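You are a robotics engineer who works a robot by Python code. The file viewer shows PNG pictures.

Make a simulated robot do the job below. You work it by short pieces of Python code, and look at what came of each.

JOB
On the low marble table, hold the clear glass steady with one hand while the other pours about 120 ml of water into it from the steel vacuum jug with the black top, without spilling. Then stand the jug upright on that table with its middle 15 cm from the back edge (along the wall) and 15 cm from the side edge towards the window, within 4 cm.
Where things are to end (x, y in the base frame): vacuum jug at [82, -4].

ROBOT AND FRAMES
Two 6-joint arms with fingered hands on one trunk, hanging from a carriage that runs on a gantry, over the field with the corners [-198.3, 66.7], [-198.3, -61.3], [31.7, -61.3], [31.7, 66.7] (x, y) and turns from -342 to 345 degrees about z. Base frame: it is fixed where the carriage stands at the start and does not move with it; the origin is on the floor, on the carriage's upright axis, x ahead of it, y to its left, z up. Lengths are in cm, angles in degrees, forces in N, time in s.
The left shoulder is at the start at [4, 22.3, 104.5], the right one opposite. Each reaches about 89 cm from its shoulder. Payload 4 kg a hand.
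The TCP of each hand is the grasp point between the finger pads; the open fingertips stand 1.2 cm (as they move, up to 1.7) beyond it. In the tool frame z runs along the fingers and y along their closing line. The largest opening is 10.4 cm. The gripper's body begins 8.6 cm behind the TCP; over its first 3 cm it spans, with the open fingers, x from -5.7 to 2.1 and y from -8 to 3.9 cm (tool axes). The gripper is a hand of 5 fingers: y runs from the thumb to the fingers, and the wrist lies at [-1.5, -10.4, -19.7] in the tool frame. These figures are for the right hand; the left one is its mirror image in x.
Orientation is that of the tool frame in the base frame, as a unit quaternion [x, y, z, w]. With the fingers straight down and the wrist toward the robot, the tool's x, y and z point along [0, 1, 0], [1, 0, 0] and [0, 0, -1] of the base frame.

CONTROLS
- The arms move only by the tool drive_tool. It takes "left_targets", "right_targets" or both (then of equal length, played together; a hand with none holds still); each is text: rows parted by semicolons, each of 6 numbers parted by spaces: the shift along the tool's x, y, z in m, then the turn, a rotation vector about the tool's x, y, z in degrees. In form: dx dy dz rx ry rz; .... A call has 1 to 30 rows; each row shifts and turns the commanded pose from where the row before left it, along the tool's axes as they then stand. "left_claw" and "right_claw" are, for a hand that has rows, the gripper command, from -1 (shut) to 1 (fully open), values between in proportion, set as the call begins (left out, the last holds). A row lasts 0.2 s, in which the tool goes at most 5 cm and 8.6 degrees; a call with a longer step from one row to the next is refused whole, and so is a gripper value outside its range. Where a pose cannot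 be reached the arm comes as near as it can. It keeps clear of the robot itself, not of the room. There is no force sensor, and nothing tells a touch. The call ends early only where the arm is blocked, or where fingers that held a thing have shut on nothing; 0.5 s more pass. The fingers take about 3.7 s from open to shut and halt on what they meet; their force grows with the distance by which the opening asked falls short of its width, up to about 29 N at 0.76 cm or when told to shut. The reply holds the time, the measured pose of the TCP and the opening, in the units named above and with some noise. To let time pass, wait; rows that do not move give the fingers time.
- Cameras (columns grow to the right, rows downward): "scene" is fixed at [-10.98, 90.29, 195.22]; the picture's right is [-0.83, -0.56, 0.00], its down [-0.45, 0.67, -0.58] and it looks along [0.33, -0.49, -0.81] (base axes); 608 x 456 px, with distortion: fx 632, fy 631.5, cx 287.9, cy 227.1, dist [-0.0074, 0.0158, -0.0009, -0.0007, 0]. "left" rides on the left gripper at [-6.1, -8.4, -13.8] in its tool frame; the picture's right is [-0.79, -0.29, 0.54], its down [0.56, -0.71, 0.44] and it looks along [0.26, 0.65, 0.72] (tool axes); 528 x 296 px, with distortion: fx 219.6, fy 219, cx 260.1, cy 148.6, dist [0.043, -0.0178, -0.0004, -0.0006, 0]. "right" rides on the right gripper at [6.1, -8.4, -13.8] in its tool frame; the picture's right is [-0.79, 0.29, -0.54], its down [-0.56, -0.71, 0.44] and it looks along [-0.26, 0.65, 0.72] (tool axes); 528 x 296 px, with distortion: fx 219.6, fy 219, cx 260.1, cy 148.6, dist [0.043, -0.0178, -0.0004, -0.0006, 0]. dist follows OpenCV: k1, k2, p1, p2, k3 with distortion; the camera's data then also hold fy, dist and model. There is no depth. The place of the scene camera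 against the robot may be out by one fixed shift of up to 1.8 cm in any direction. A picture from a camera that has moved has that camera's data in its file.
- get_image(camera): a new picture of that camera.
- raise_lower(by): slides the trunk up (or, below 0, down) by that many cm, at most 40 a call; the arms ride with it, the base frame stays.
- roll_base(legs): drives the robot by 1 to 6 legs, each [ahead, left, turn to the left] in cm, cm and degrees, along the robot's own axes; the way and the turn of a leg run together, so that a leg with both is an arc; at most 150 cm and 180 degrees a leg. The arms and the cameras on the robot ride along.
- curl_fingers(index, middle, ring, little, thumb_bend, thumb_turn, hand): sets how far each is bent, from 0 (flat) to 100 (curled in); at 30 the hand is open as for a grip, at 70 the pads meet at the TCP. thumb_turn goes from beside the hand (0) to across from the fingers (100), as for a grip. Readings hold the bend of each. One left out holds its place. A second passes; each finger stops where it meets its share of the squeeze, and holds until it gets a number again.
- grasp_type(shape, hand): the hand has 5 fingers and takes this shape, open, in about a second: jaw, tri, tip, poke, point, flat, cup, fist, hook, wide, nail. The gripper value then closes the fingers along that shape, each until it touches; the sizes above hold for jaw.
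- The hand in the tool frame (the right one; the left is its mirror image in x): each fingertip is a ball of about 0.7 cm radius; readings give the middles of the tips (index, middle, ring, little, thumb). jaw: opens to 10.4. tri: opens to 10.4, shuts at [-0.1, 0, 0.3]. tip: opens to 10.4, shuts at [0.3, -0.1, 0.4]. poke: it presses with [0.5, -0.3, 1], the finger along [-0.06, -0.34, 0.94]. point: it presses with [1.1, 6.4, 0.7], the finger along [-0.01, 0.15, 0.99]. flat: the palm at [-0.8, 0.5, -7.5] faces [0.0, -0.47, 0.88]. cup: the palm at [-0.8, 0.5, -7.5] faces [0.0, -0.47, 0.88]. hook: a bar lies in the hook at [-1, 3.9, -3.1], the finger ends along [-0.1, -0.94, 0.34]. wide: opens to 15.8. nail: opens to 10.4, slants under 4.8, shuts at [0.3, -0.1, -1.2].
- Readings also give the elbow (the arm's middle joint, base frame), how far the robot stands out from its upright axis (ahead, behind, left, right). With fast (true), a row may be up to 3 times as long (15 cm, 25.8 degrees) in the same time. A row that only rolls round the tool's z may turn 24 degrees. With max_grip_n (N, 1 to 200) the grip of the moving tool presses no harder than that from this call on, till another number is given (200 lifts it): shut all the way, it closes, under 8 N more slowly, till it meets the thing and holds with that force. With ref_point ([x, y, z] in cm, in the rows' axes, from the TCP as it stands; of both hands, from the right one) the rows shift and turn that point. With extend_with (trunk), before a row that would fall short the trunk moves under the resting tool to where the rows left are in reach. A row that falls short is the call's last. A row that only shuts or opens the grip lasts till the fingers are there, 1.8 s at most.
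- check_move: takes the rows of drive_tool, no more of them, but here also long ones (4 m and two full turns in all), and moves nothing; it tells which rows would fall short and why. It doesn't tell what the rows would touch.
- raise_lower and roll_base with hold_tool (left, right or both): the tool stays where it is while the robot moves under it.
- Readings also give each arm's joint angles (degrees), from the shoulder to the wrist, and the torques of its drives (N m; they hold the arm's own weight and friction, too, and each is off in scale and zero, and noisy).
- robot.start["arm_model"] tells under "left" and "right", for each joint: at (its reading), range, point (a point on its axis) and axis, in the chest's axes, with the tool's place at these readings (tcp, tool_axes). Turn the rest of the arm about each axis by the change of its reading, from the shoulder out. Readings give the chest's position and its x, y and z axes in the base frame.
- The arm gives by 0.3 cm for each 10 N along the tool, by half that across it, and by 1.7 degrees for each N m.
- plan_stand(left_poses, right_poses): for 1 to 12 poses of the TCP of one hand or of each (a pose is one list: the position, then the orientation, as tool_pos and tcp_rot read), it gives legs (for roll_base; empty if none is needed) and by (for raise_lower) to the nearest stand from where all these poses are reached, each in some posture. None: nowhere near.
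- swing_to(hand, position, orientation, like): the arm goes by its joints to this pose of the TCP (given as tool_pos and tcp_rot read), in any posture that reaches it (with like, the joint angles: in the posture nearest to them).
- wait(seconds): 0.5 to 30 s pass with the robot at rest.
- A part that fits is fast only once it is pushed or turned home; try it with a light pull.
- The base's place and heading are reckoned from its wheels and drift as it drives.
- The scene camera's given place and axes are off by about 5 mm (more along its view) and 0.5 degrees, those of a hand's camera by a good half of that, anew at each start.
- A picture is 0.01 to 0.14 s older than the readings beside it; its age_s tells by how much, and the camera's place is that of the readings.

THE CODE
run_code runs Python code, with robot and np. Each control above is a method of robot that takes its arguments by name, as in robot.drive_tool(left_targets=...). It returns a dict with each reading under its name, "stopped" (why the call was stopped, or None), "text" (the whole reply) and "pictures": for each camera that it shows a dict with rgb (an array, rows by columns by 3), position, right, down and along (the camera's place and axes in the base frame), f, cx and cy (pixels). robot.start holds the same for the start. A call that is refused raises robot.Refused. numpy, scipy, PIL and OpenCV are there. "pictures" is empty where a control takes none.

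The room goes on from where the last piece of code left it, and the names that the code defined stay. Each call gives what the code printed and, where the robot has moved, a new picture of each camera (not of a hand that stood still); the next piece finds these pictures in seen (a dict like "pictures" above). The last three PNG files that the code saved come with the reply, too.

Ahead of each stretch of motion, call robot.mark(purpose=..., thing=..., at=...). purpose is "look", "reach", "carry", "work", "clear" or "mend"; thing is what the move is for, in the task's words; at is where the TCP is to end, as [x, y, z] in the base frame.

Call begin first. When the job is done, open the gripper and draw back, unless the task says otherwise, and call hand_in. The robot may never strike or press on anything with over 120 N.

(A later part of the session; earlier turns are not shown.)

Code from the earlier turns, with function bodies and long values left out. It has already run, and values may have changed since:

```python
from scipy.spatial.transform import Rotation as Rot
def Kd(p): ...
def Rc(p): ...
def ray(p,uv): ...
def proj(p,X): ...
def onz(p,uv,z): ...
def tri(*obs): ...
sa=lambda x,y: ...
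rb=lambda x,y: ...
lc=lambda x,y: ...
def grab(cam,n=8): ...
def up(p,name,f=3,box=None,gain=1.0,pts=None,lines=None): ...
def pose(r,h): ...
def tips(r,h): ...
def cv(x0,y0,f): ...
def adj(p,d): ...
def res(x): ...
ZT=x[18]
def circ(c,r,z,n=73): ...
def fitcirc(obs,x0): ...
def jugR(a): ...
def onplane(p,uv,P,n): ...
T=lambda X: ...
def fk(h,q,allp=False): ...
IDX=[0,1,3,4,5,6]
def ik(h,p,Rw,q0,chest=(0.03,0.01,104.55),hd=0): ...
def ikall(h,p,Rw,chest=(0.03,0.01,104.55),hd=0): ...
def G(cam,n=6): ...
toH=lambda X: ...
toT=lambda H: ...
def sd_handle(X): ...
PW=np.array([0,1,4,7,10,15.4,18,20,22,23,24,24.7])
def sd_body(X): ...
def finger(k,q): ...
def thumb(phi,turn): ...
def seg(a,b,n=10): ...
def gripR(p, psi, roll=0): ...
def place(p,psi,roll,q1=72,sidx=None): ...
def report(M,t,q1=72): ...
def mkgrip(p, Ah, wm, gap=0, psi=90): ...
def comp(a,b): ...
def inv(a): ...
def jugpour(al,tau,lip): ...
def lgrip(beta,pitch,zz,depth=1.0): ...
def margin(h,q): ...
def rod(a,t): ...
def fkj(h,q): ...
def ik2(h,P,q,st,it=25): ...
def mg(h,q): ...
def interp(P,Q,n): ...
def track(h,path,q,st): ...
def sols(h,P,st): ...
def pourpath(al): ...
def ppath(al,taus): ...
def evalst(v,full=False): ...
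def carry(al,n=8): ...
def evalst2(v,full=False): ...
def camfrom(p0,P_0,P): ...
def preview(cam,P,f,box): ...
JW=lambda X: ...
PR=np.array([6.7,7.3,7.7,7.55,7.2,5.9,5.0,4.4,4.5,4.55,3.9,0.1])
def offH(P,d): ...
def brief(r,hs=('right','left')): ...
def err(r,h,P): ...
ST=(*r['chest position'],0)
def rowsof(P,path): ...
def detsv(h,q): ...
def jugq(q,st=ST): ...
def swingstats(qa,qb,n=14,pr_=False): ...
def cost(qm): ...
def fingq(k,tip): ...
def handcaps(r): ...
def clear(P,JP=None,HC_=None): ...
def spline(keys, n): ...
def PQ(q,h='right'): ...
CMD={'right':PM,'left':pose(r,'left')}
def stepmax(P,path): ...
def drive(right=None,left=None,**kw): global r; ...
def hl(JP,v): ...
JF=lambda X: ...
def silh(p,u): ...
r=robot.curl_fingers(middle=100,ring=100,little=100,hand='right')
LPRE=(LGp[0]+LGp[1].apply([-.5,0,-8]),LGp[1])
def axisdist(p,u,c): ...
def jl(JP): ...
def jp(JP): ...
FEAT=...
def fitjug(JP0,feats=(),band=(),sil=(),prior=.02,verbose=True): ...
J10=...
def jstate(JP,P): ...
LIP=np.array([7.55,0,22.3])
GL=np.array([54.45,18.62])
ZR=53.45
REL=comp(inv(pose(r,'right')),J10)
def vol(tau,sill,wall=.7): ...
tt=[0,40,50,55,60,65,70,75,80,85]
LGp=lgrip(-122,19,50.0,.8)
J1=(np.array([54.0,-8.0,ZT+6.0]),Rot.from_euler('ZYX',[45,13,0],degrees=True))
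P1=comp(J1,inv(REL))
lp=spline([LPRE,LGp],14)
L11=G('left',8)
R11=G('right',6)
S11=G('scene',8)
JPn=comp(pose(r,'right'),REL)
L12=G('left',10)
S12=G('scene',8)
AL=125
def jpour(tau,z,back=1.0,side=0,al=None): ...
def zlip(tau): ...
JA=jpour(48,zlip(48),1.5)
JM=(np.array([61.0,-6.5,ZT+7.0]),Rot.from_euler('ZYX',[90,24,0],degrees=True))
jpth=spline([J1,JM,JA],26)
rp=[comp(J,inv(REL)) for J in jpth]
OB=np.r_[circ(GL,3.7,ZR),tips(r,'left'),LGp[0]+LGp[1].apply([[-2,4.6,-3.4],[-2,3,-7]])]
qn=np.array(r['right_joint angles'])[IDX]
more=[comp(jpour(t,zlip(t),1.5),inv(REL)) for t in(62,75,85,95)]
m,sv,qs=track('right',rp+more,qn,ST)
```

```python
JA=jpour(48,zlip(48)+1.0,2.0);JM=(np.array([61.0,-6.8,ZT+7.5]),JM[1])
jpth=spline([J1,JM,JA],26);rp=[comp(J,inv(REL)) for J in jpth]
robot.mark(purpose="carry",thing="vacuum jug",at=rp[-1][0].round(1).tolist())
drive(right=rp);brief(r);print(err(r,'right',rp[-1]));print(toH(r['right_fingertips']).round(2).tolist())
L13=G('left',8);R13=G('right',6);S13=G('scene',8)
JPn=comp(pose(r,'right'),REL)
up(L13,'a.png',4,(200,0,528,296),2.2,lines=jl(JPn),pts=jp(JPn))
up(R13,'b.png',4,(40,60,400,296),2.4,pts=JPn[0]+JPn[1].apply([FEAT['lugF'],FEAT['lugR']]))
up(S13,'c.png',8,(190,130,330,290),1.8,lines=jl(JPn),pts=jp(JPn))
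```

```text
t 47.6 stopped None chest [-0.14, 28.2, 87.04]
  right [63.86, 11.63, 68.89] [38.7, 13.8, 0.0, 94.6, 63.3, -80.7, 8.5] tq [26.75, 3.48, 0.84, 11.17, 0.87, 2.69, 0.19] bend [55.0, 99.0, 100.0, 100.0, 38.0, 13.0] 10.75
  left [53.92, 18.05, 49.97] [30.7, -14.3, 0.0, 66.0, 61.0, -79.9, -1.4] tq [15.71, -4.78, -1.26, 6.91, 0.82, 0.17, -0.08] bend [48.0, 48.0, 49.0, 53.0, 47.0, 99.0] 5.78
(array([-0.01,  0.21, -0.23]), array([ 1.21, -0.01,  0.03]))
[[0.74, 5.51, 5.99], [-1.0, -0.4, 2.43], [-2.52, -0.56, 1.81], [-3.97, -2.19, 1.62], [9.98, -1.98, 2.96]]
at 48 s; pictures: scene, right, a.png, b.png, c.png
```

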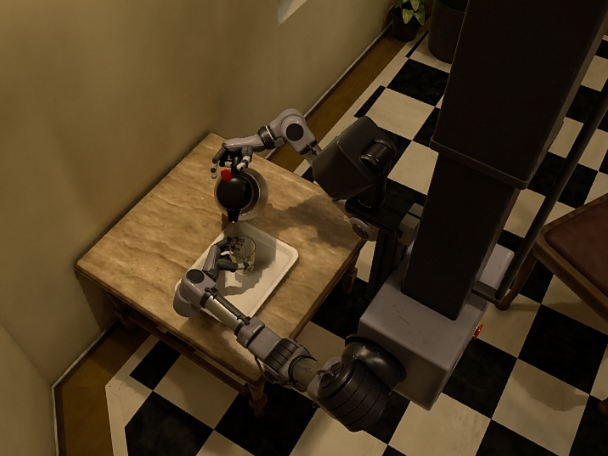

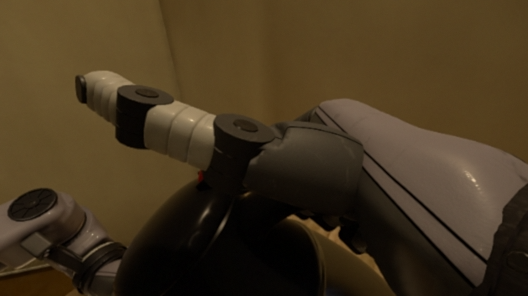

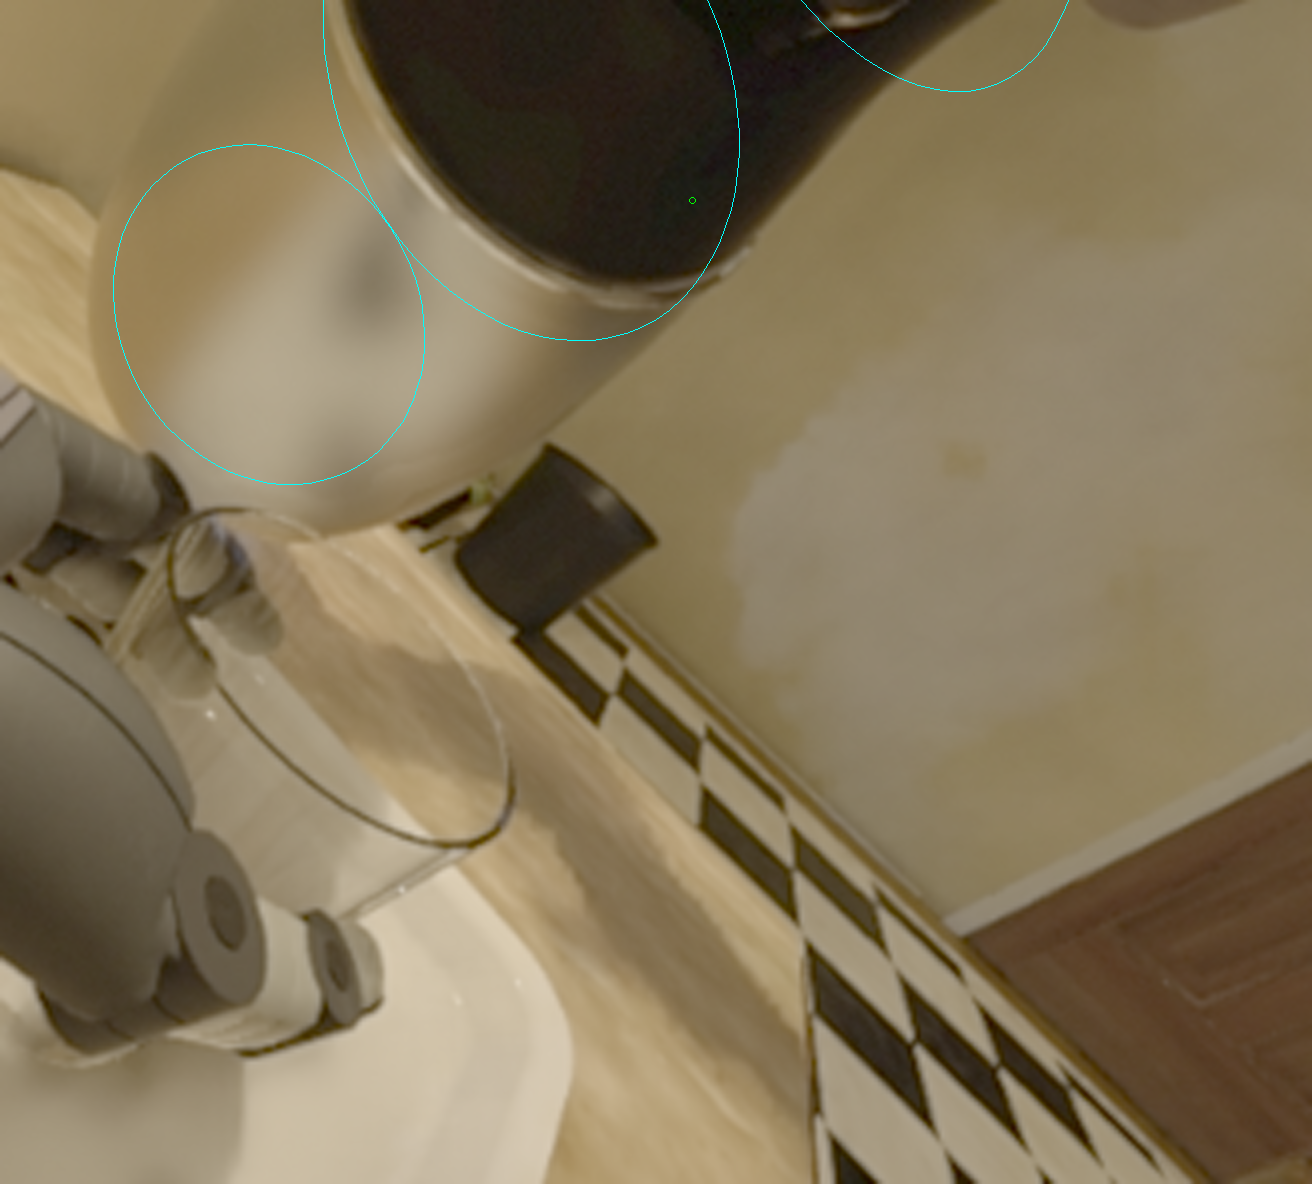

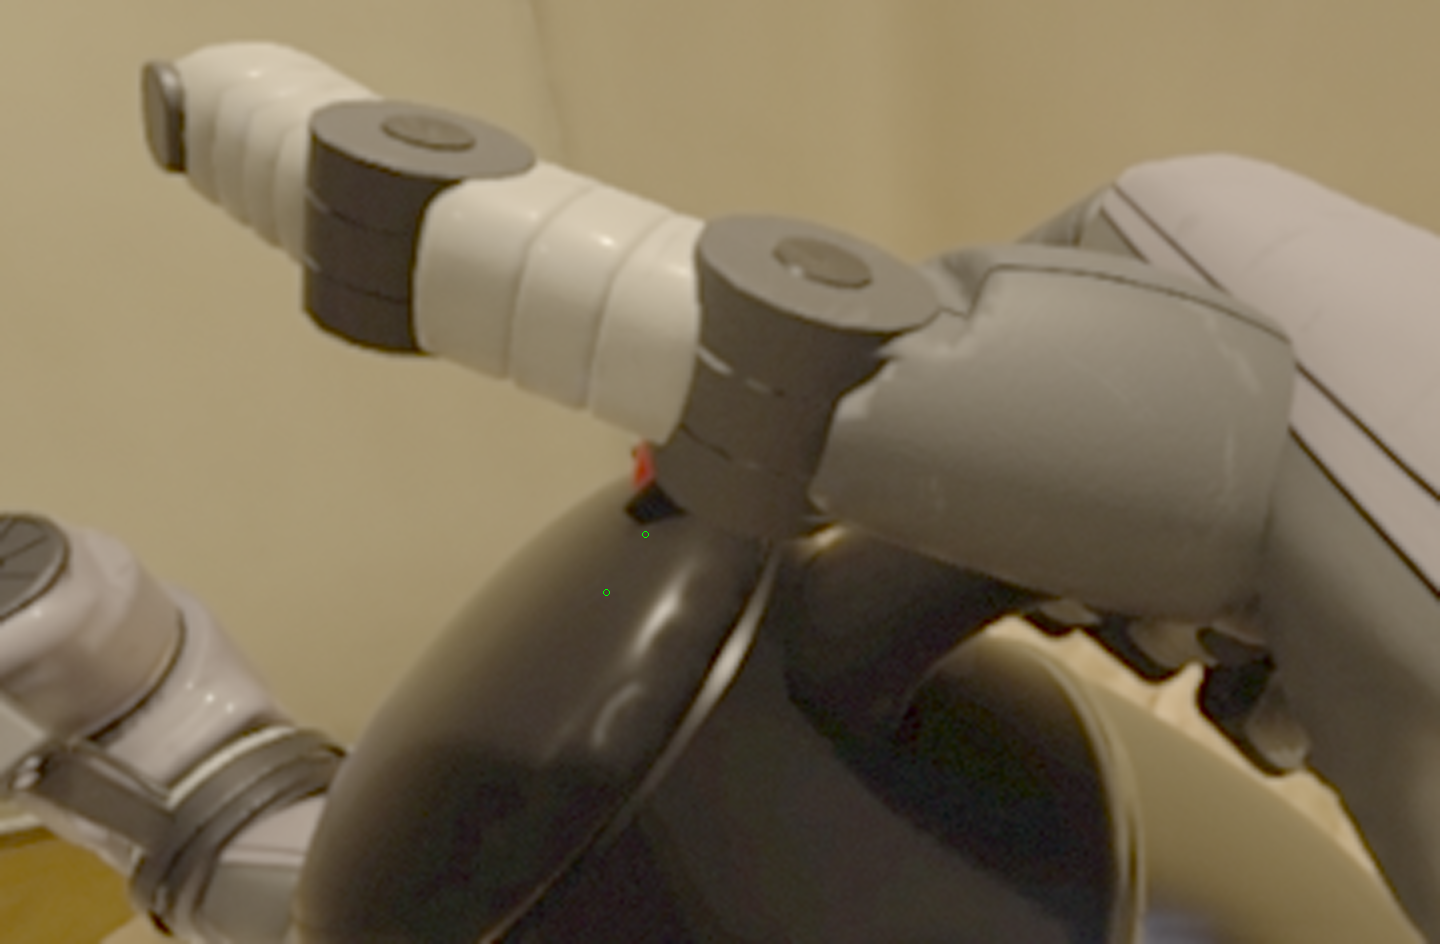

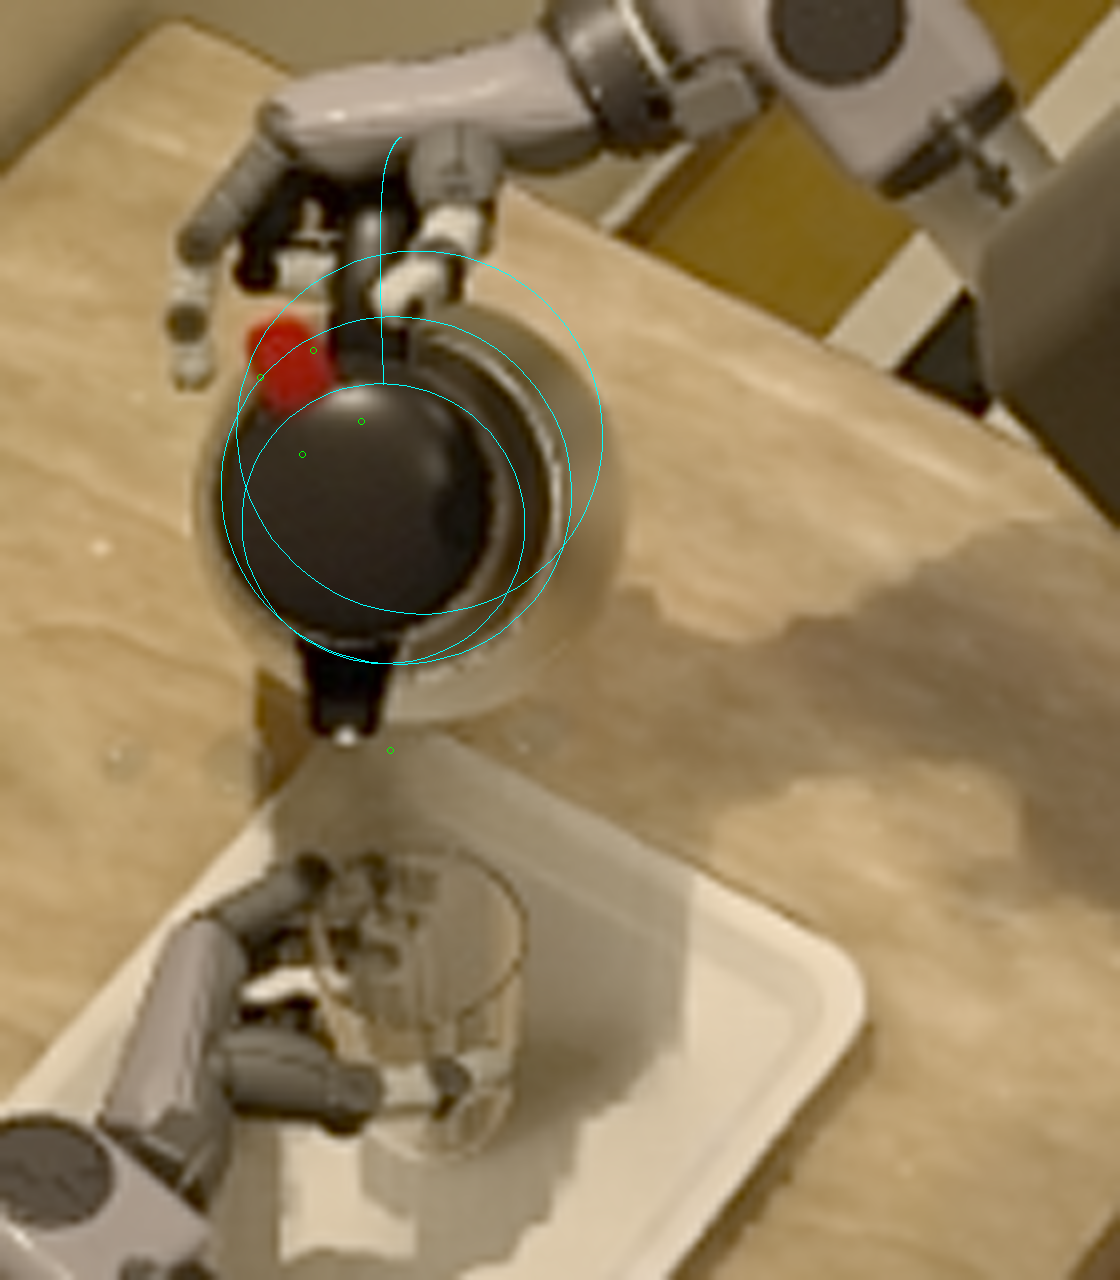

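```python
ca=cv(200,0,4);cb_=cv(40,60,4);cc=cv(190,130,8)
J13=fitjug(JPn,[(R13,cb_(626,510),'lugF'),(S13,cc(345,740),'lip'),(S13,cc(293,362),'lev')],
 [(L13,ca(*u)) for u in[(340,20),(400,150),(500,255),(620,297),(740,255)]]+[(S13,cc(*u)) for u in[(430,335),(510,385),(558,480),(520,610),(430,675),(212,500)]]+[(R13,cb_(*u)) for u in[(1000,628),(1085,700),(1128,850)]],
 [(R13,cb_(*u)) for u in[(300,880),(380,710),(520,560),(1250,770),(1330,850)]]+[(L13,ca(*u)) for u in[(90,300),(150,110),(350,535),(600,390),(900,70)]]+[(S13,cc(*u)) for u in[(625,510),(560,665),(540,340),(193,500)]])
REL2=jstate(J13,pose(r,'right'))
print(np.degrees((REL[1].inv()*REL2[1]).as_rotvec()),J13[0]+J13[1].apply(LIP))
B_=J13[0]+J13[1].apply(circ([0,0],6.7,0));print(B_[B_[:,2].argmin()])
up(S13,'c.png',8,(190,130,330,290),1.8,lines=jl(J13),pts=np.r_[jp(J13),tips(r,'right')])
```

```text
fit [66.28  2.05 50.99] [118.49  38.49  -2.36] res 0.33 0.11
lowest 4.02 lever FL FR RR RL [[4.7, 0.4, 6.5], [4.9, 2.5, 7.2], [5.6, 3.2, 4.3], [5.6, 1.4, 3.7]] handle [[-1.0, -1.1, 1.0], [-2.6, -1.2, 0.6], [-4.0, -1.2, 0.6], [-5.8, -1.3, 0.8]]
[ 2.61 -8.38 -4.5 ] [56.04 18.99 63.73]
[63.28  6.35 46.82]
at 48 s; pictures: c.png
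```

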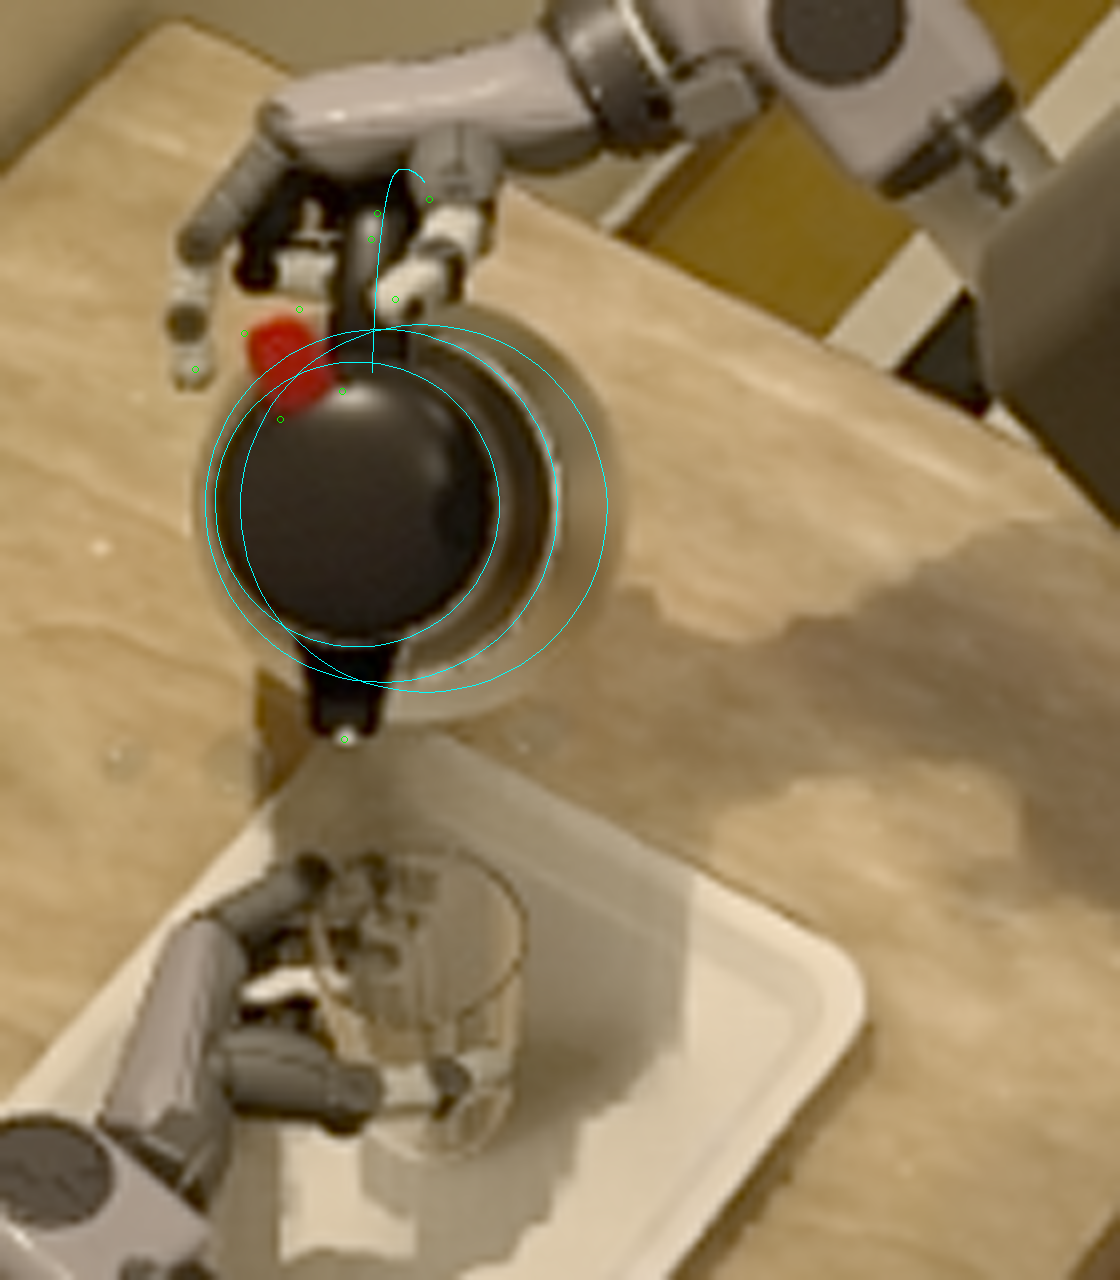

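```python
RI=inv(REL2)
for b,t in((55,[.74,5.51,5.99]),(62,[.7,4.8,6.5]),(70,[.6,3.89,6.86]),(74,[.6,2.9,6.5]),(78,[.6,1.9,6.0])):
    X=(RI[0]+RI[1].apply(toT(t)))[None];print(b,sd_body(X)-.7,sd_handle(X)-.7)
robot.mark(purpose="work",thing="vacuum jug",at=CMD['right'][0].round(1).tolist())
r=robot.curl_fingers(index=69,thumb_bend=56,thumb_turn=41,hand='right');brief(r,['right']);print(toH(r['right_fingertips']).round(2).tolist())
def look(n=6):
    global Ln,Rn,Sn
    Ln=G('left',n);Rn=G('right',n);Sn=G('scene',n)
look()
up(Rn,'b.png',5,(90,90,380,296),2.4,pts=tips(r,'right'))
up(Sn,'c.png',11,(200,130,290,230),1.9,lines=jl(J13)[1:3],pts=np.r_[jp(J13),tips(r,'right')])
```

```text
55 [1.86] [3.71]
62 [1.02] [2.97]
70 [0.16] [2.1]
74 [-0.14] [1.1]
78 [-0.09] [0.17]
t 48.6 stopped None chest [-0.11, 28.19, 87.04]
  right [63.88, 11.61, 68.87] [38.7, 13.8, 0.0, 94.6, 63.3, -80.7, 8.6] tq [26.91, 3.37, 0.35, 11.06, 0.99, 2.62, 0.17] bend [68.0, 100.0, 98.0, 100.0, 45.0, 40.0] 6.42
[[0.55, 4.08, 6.77], [-0.95, -0.5, 2.29], [-2.68, -0.25, 1.85], [-4.01, -2.17, 1.64], [7.42, 0.21, 5.68]]
at 49 s; pictures: scene, right, b.png, c.png
```

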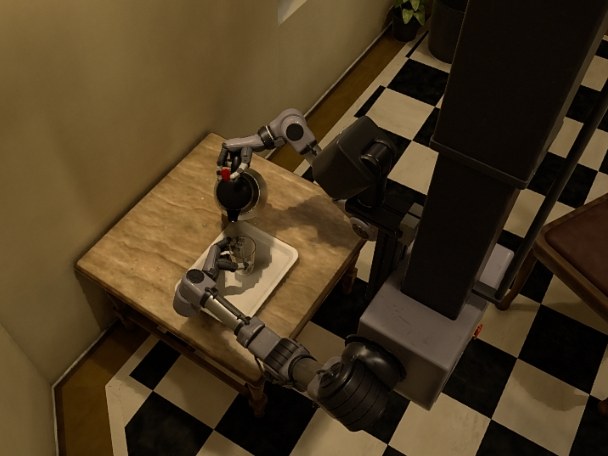

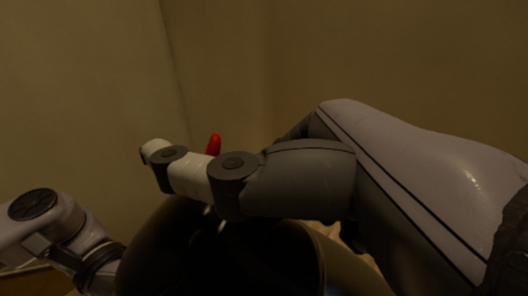

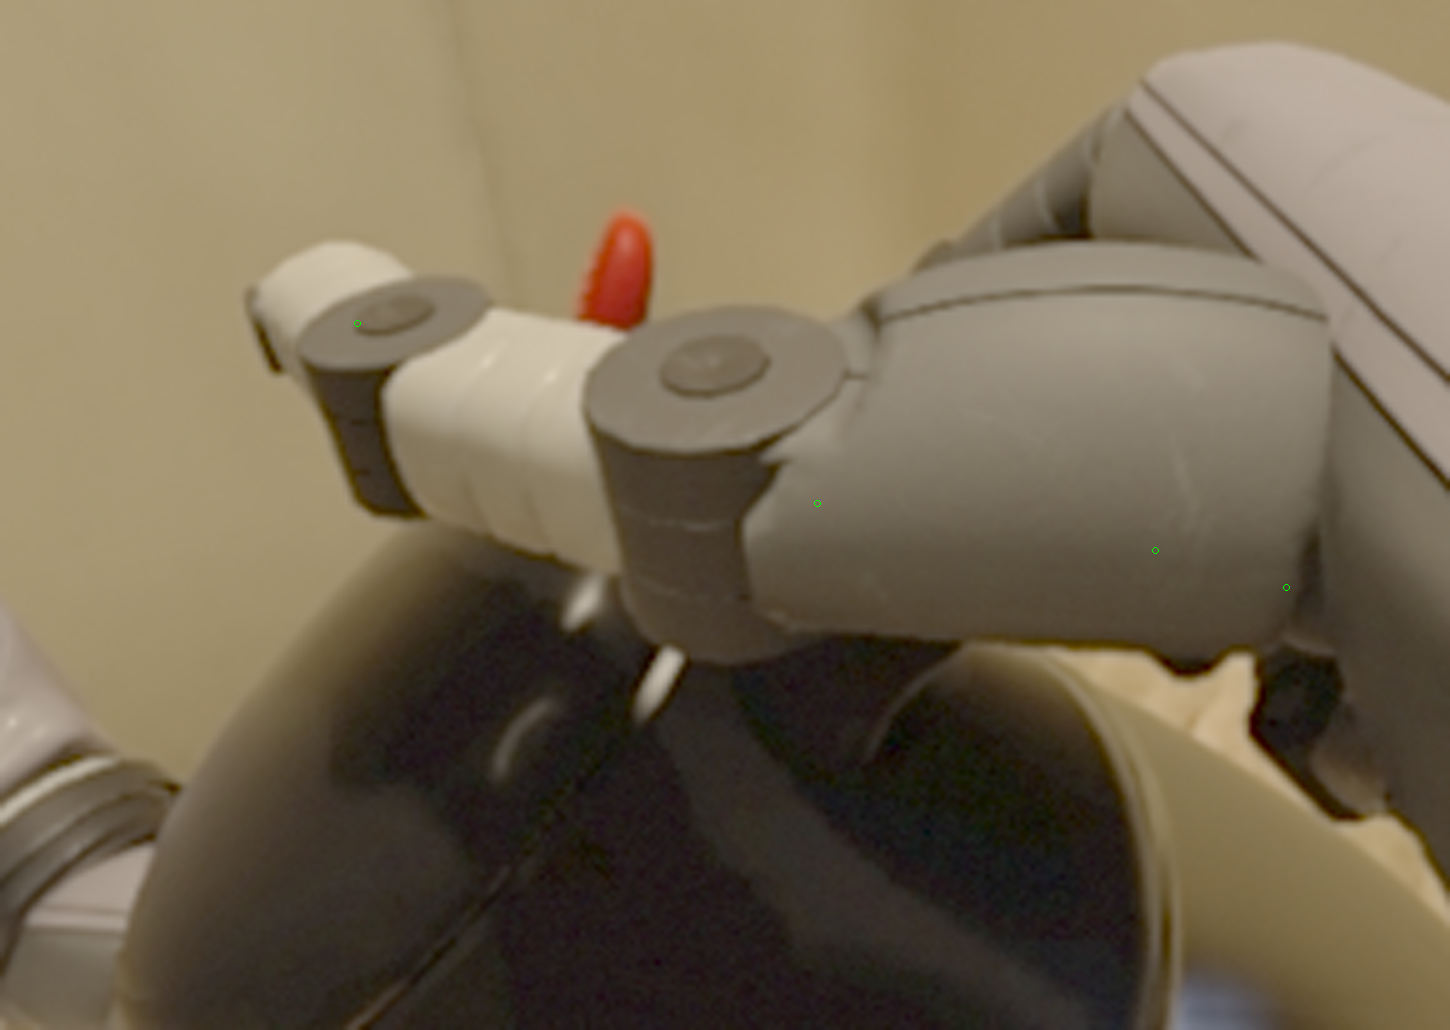

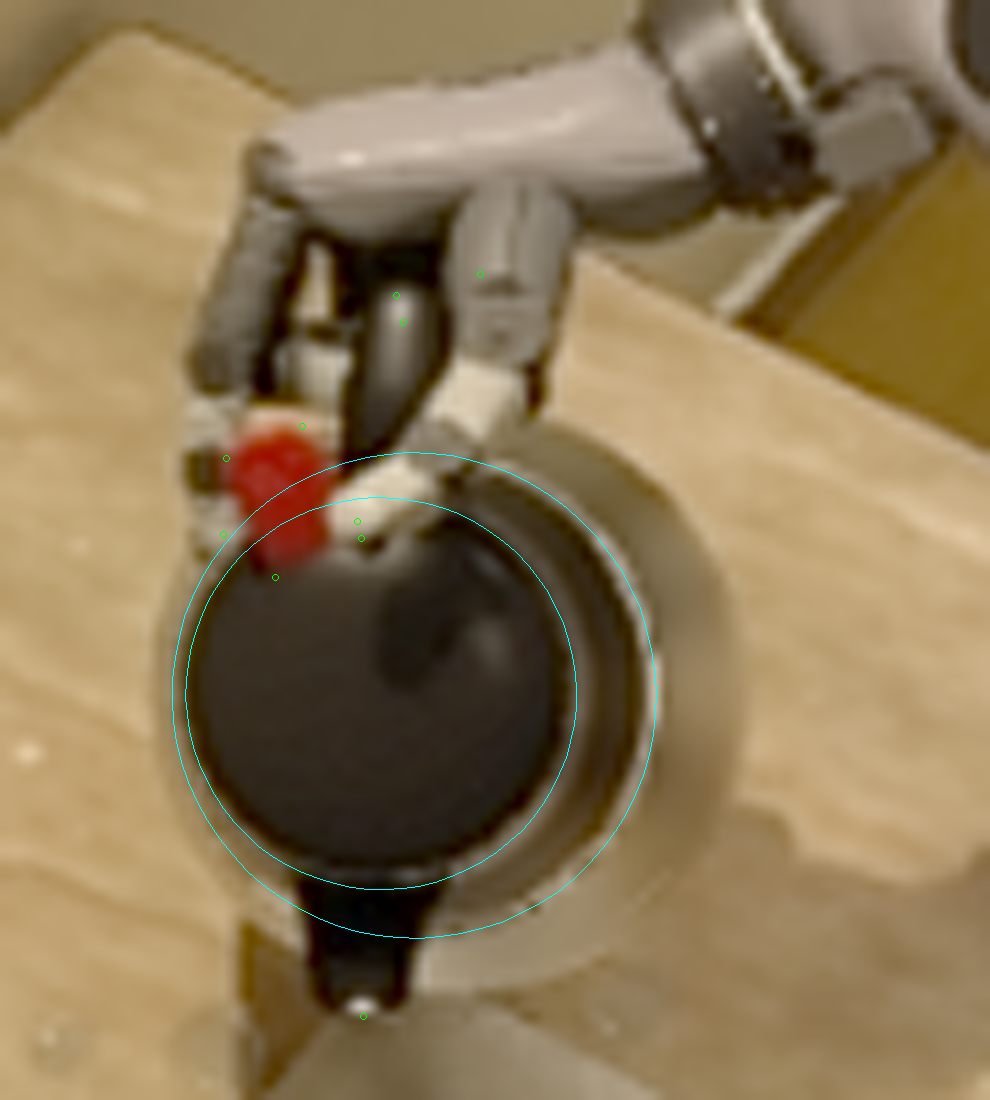

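```python
R14,S14,L14=Rn,Sn,Ln
r=robot.curl_fingers(thumb_bend=80,hand='right');brief(r,['right']);print(toH(r['right_fingertips']).round(2).tolist())
look()
up(Rn,'b.png',5,(90,90,380,296),2.4,pts=tips(r,'right'))
up(Sn,'c.png',11,(200,130,290,230),1.9,lines=jl(J13)[1:3],pts=np.r_[jp(J13),tips(r,'right')])
```

```text
t 49.9 stopped None chest [-0.1, 28.18, 87.04]
  right [63.88, 11.6, 68.88] [38.6, 13.8, 0.0, 94.6, 63.3, -80.6, 8.5] tq [27.93, 3.66, -0.38, 10.36, 1.01, 2.64, 0.16] bend [68.0, 100.0, 100.0, 100.0, 85.0, 43.0] 4.28
[[0.55, 4.08, 6.77], [-0.95, -0.5, 2.29], [-2.58, -0.8, 1.73], [-4.01, -2.17, 1.64], [5.64, 3.37, 3.98]]
at 50 s; pictures: scene, right, b.png, c.png
```

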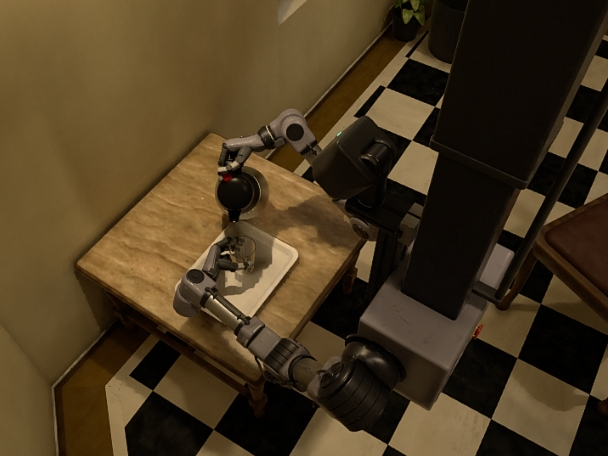

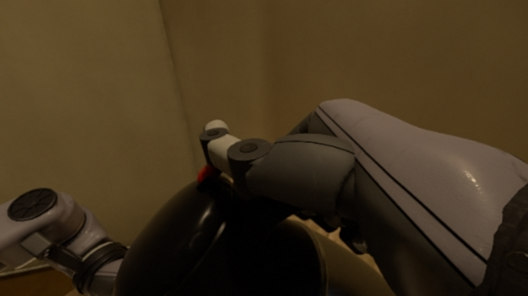

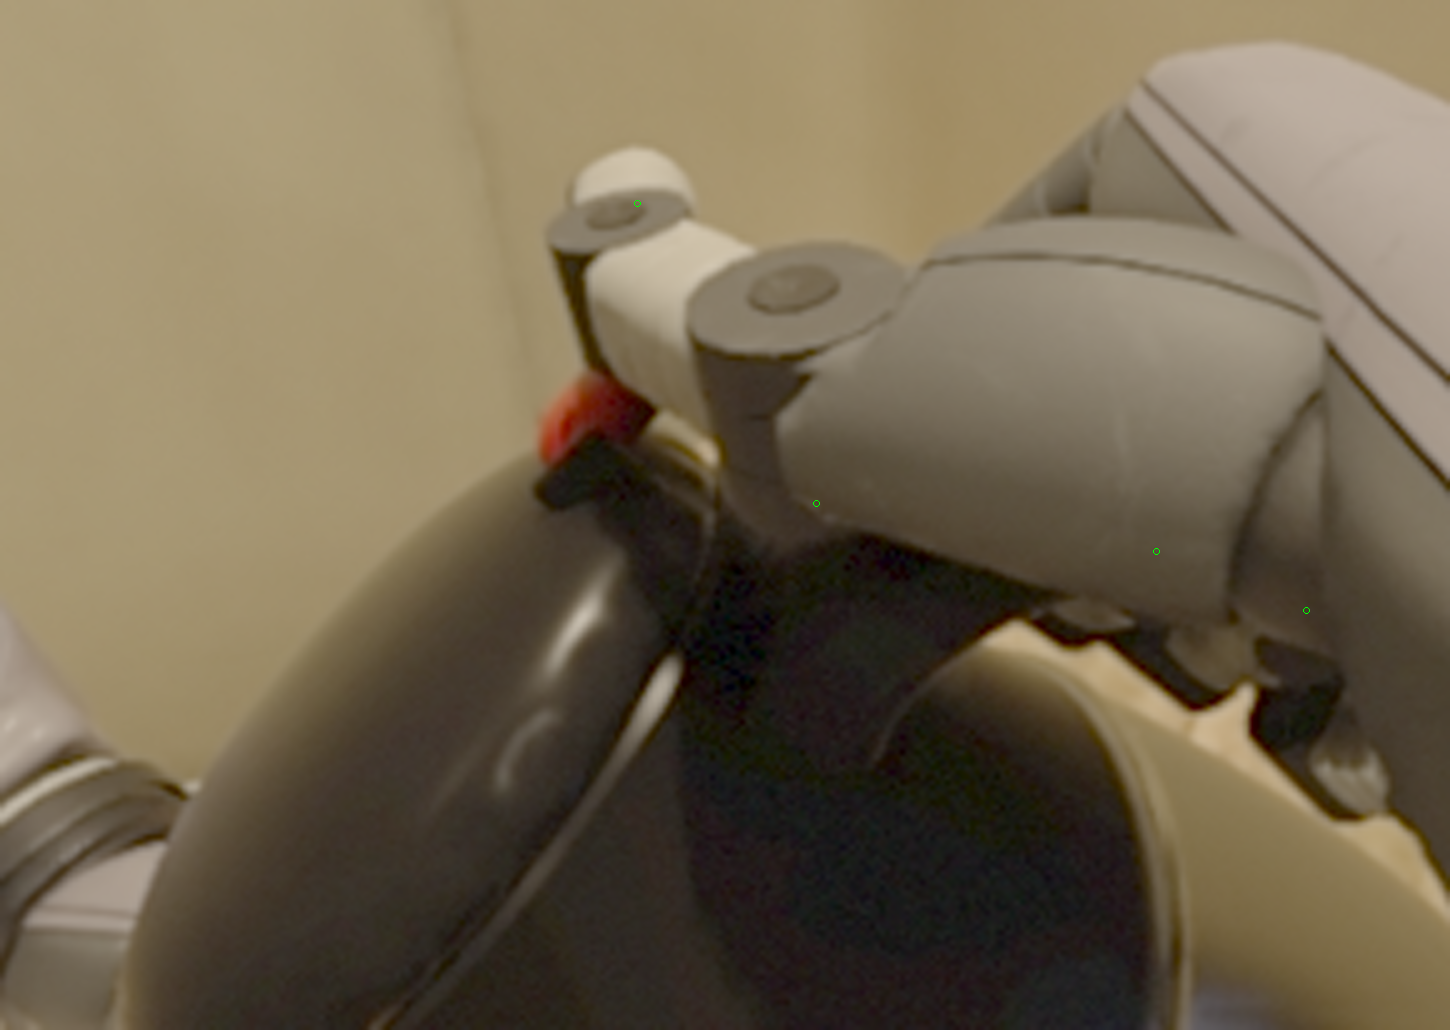

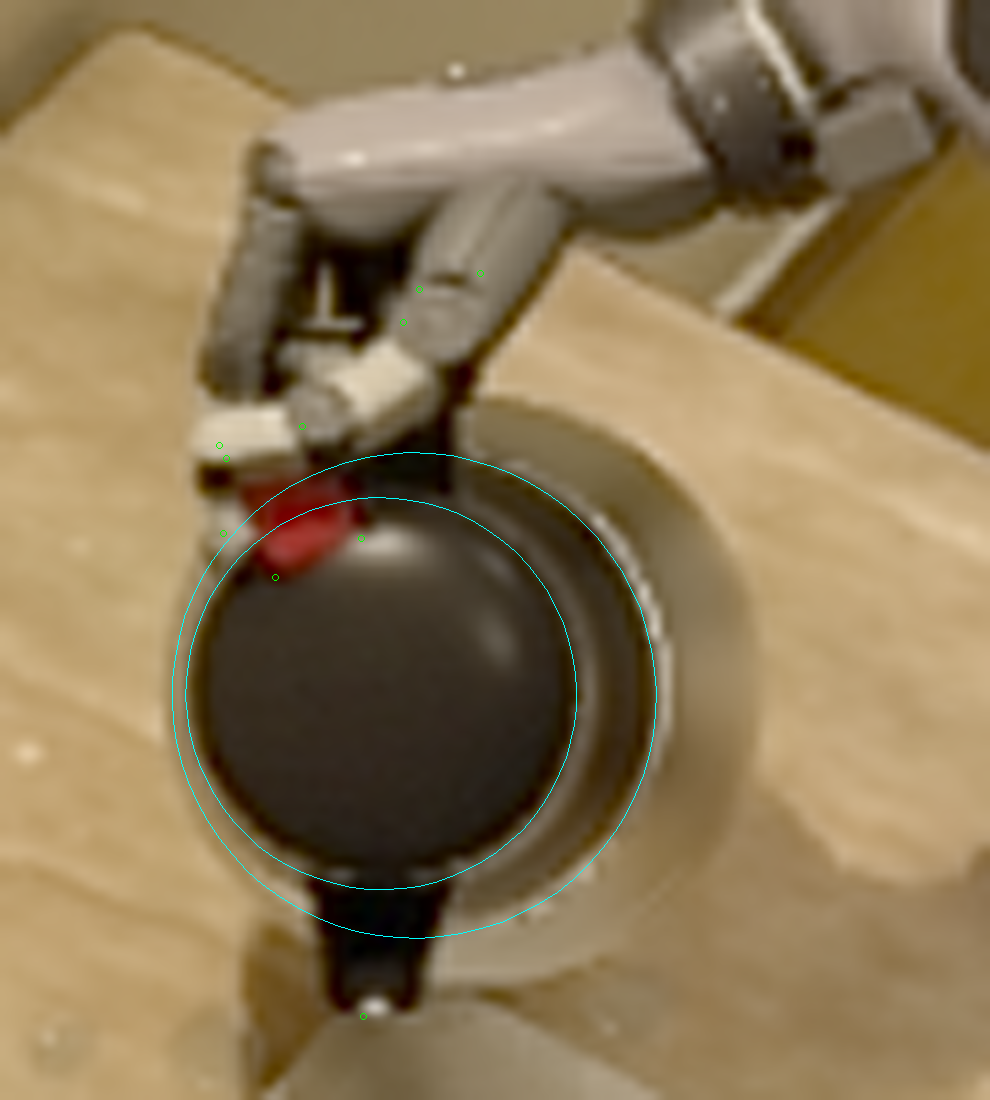

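```python
R15,S15,L15=Rn,Sn,Ln
r=robot.curl_fingers(thumb_bend=85,thumb_turn=47,hand='right');brief(r,['right']);print(toH(r['right_fingertips']).round(2).tolist())
look()
up(Rn,'b.png',5,(90,90,380,296),2.4,pts=tips(r,'right'))
up(Sn,'c.png',11,(200,130,290,230),1.9,lines=jl(J13)[1:3],pts=np.r_[jp(J13),tips(r,'right')])
up(Ln,'a.png',4,(200,0,528,200),2.4)
```

```text
t 50.8 stopped None chest [-0.12, 28.18, 87.04]
  right [63.86, 11.6, 68.89] [38.5, 13.9, 0.0, 94.7, 63.5, -80.4, 8.4] tq [26.34, 4.7, 0.09, 10.56, 0.99, 2.57, 0.27] bend [69.0, 100.0, 100.0, 100.0, 92.0, 51.0] 3.53
[[0.57, 3.97, 6.92], [-0.95, -0.5, 2.29], [-2.61, -0.87, 1.77], [-4.01, -2.17, 1.64], [4.41, 3.83, 3.74]]
at 51 s; pictures: scene, right, b.png, c.png, a.png
```

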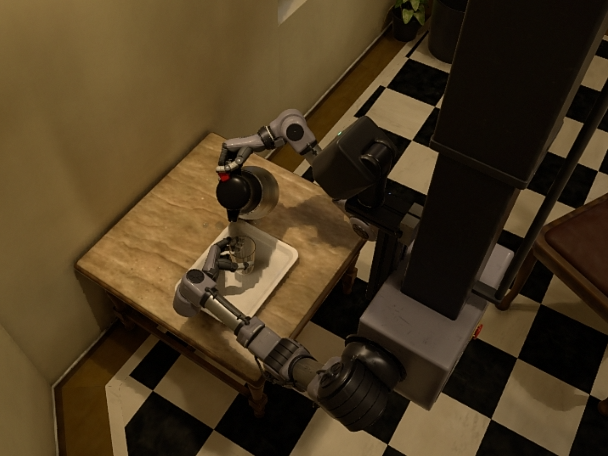

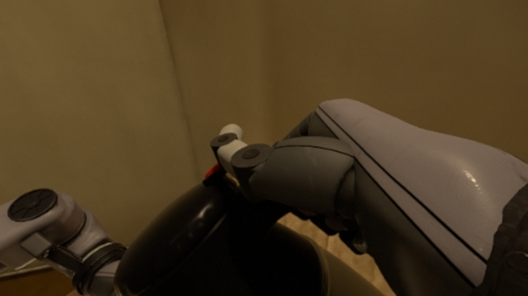

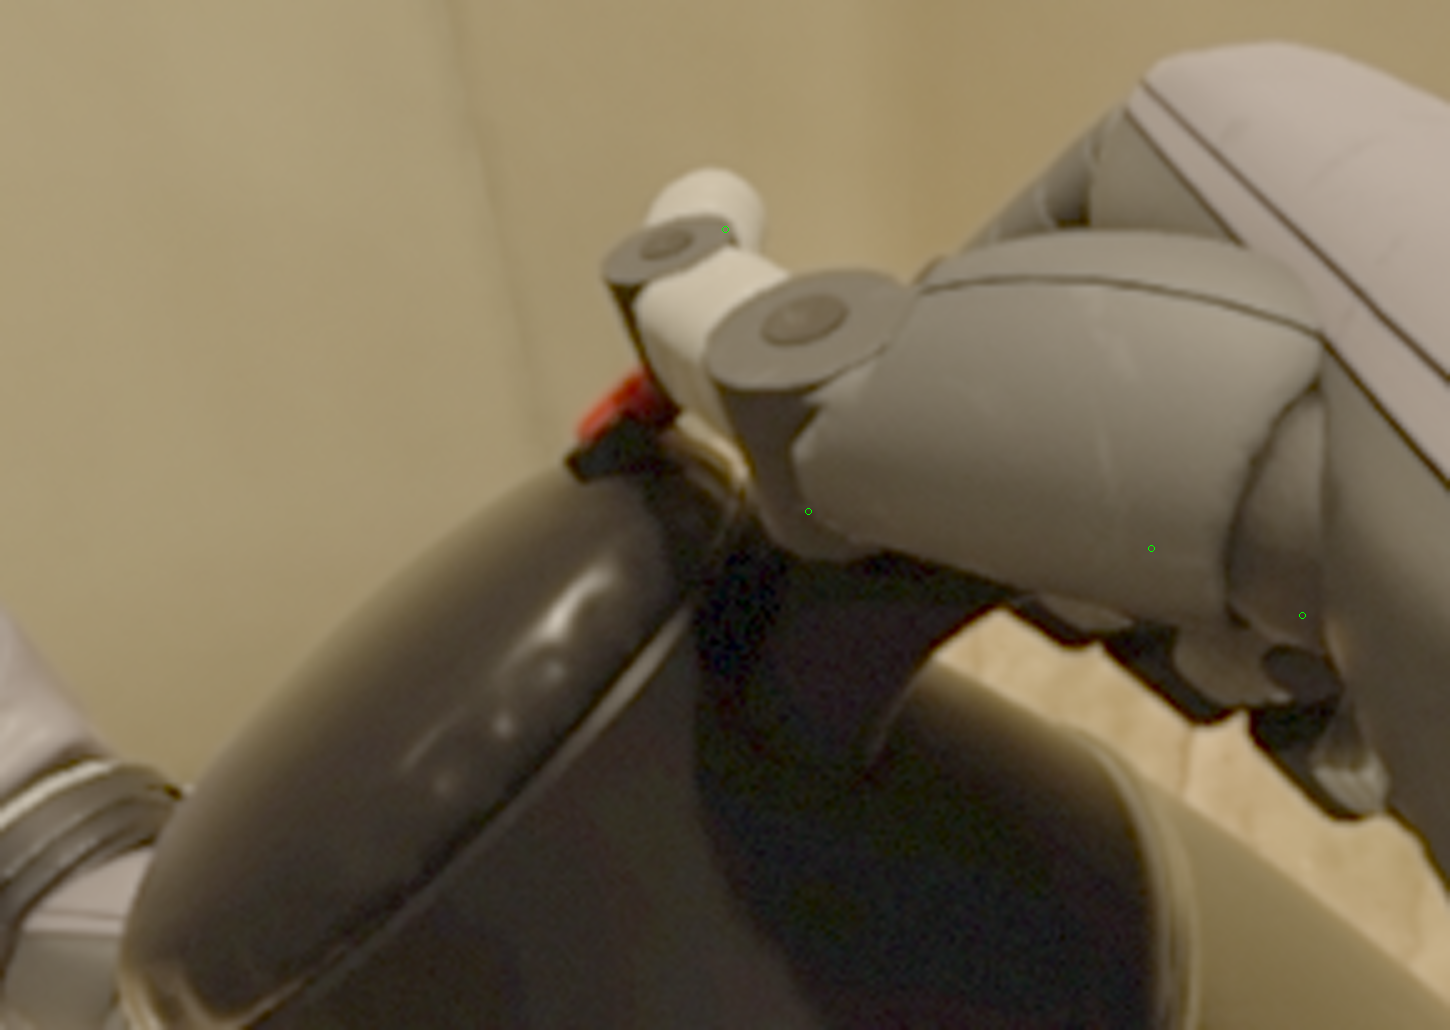

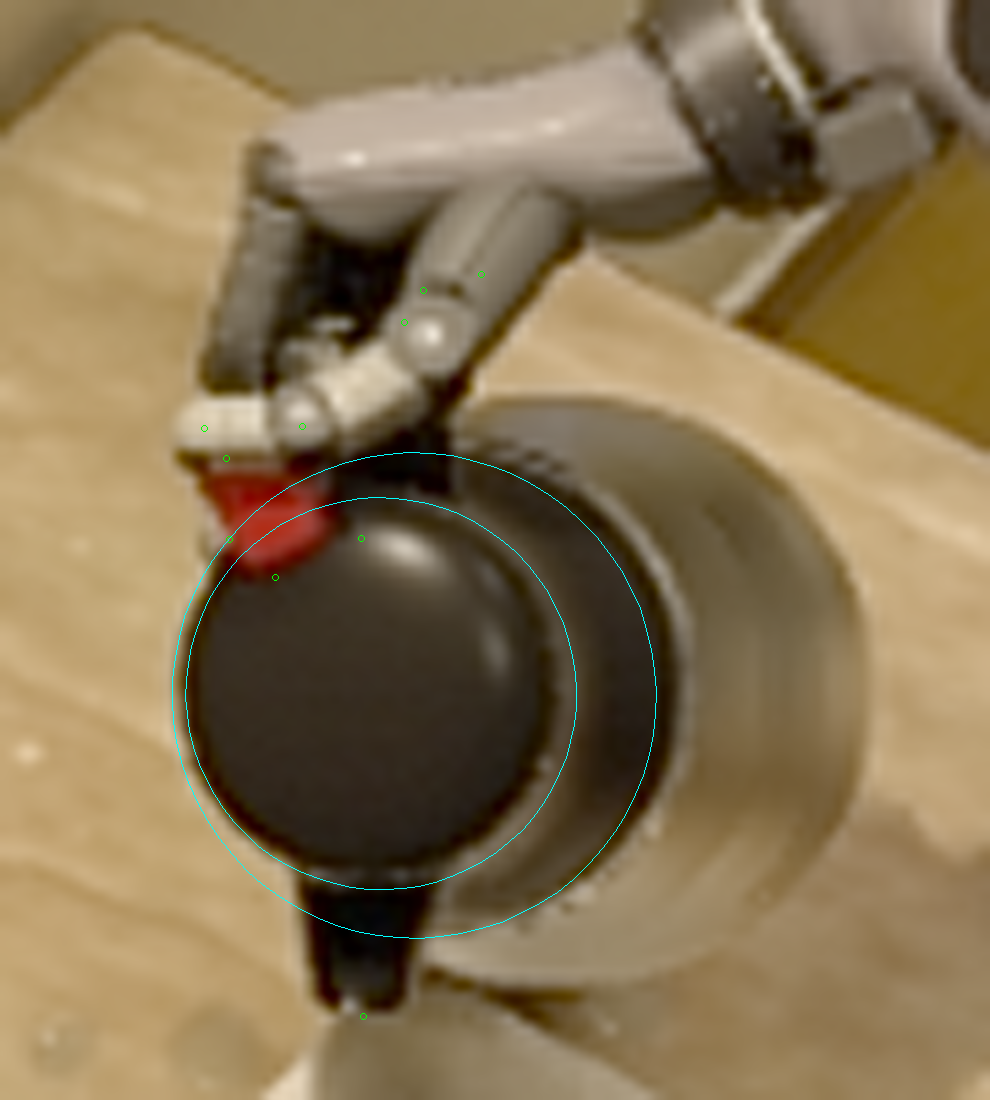

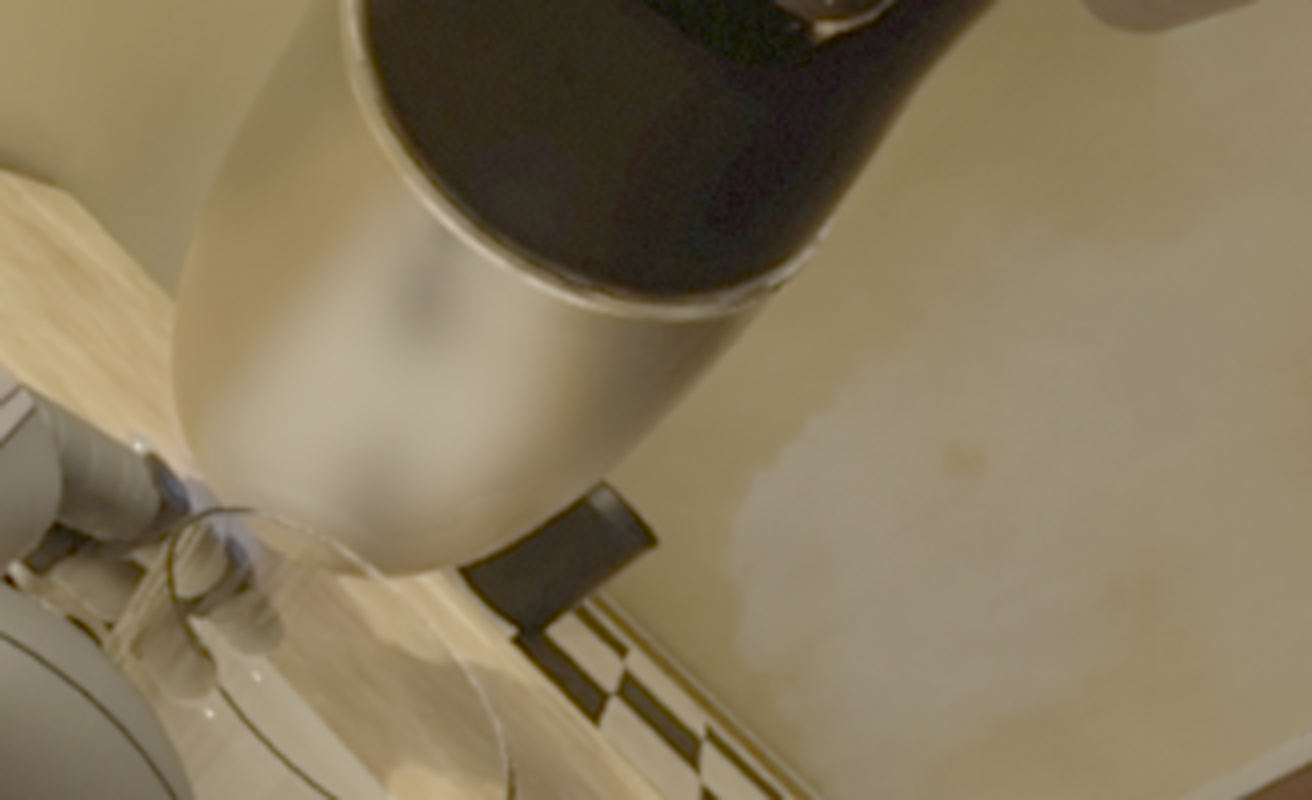

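```python
look()
cR=cv(90,90,5);cS=cv(200,130,11)
J16=fitjug(J13,[(Rn,cR(565,460),'lugF'),(Rn,cR(628,410),'lugR'),(Sn,cS(355,1012),'lip')],
 [(Ln,ca(*u)) for u in[(352,20),(390,140),(480,245),(640,308),(740,300),(815,245)]]+[(Sn,cS(*u)) for u in[(600,500),(665,580),(688,690),(660,810),(570,905)]]+[(Rn,cR(*u)) for u in[(1110,760),(1160,850),(1180,980)]],
 [(Rn,cR(*u)) for u in[(120,950),(220,760),(400,575),(1300,860),(1420,970)]]+[(Ln,ca(*u)) for u in[(172,360),(250,120),(420,575),(680,400),(920,80)]]+[(Sn,cS(*u)) for u in[(870,690),(790,490),(600,398),(780,900),(560,988),(178,690)]])
REL3=jstate(J16,pose(r,'right'))
print(np.degrees((REL2[1].inv()*REL3[1]).as_rotvec()),J16[0]+J16[1].apply(LIP))
up(Sn,'c.png',11,(200,130,290,230),1.9,lines=jl(J16),pts=np.r_[jp(J16),tips(r,'right')])
```

```text
fit [63.26 -0.05 51.29] [118.88  39.62   7.95] res 0.21 0.07
lowest 4.17 lever FL FR RR RL [[4.4, 1.1, 6.4], [4.3, 3.1, 7.2], [4.8, 4.1, 4.3], [5.2, 2.4, 3.7]] handle [[-1.0, -1.2, 0.9], [-2.6, -1.6, 0.5], [-4.0, -1.9, 0.5], [-5.8, -2.2, 0.7]]
[10.17  1.26  0.4 ] [56.35 18.87 63.49]
at 51 s; pictures: c.png
```

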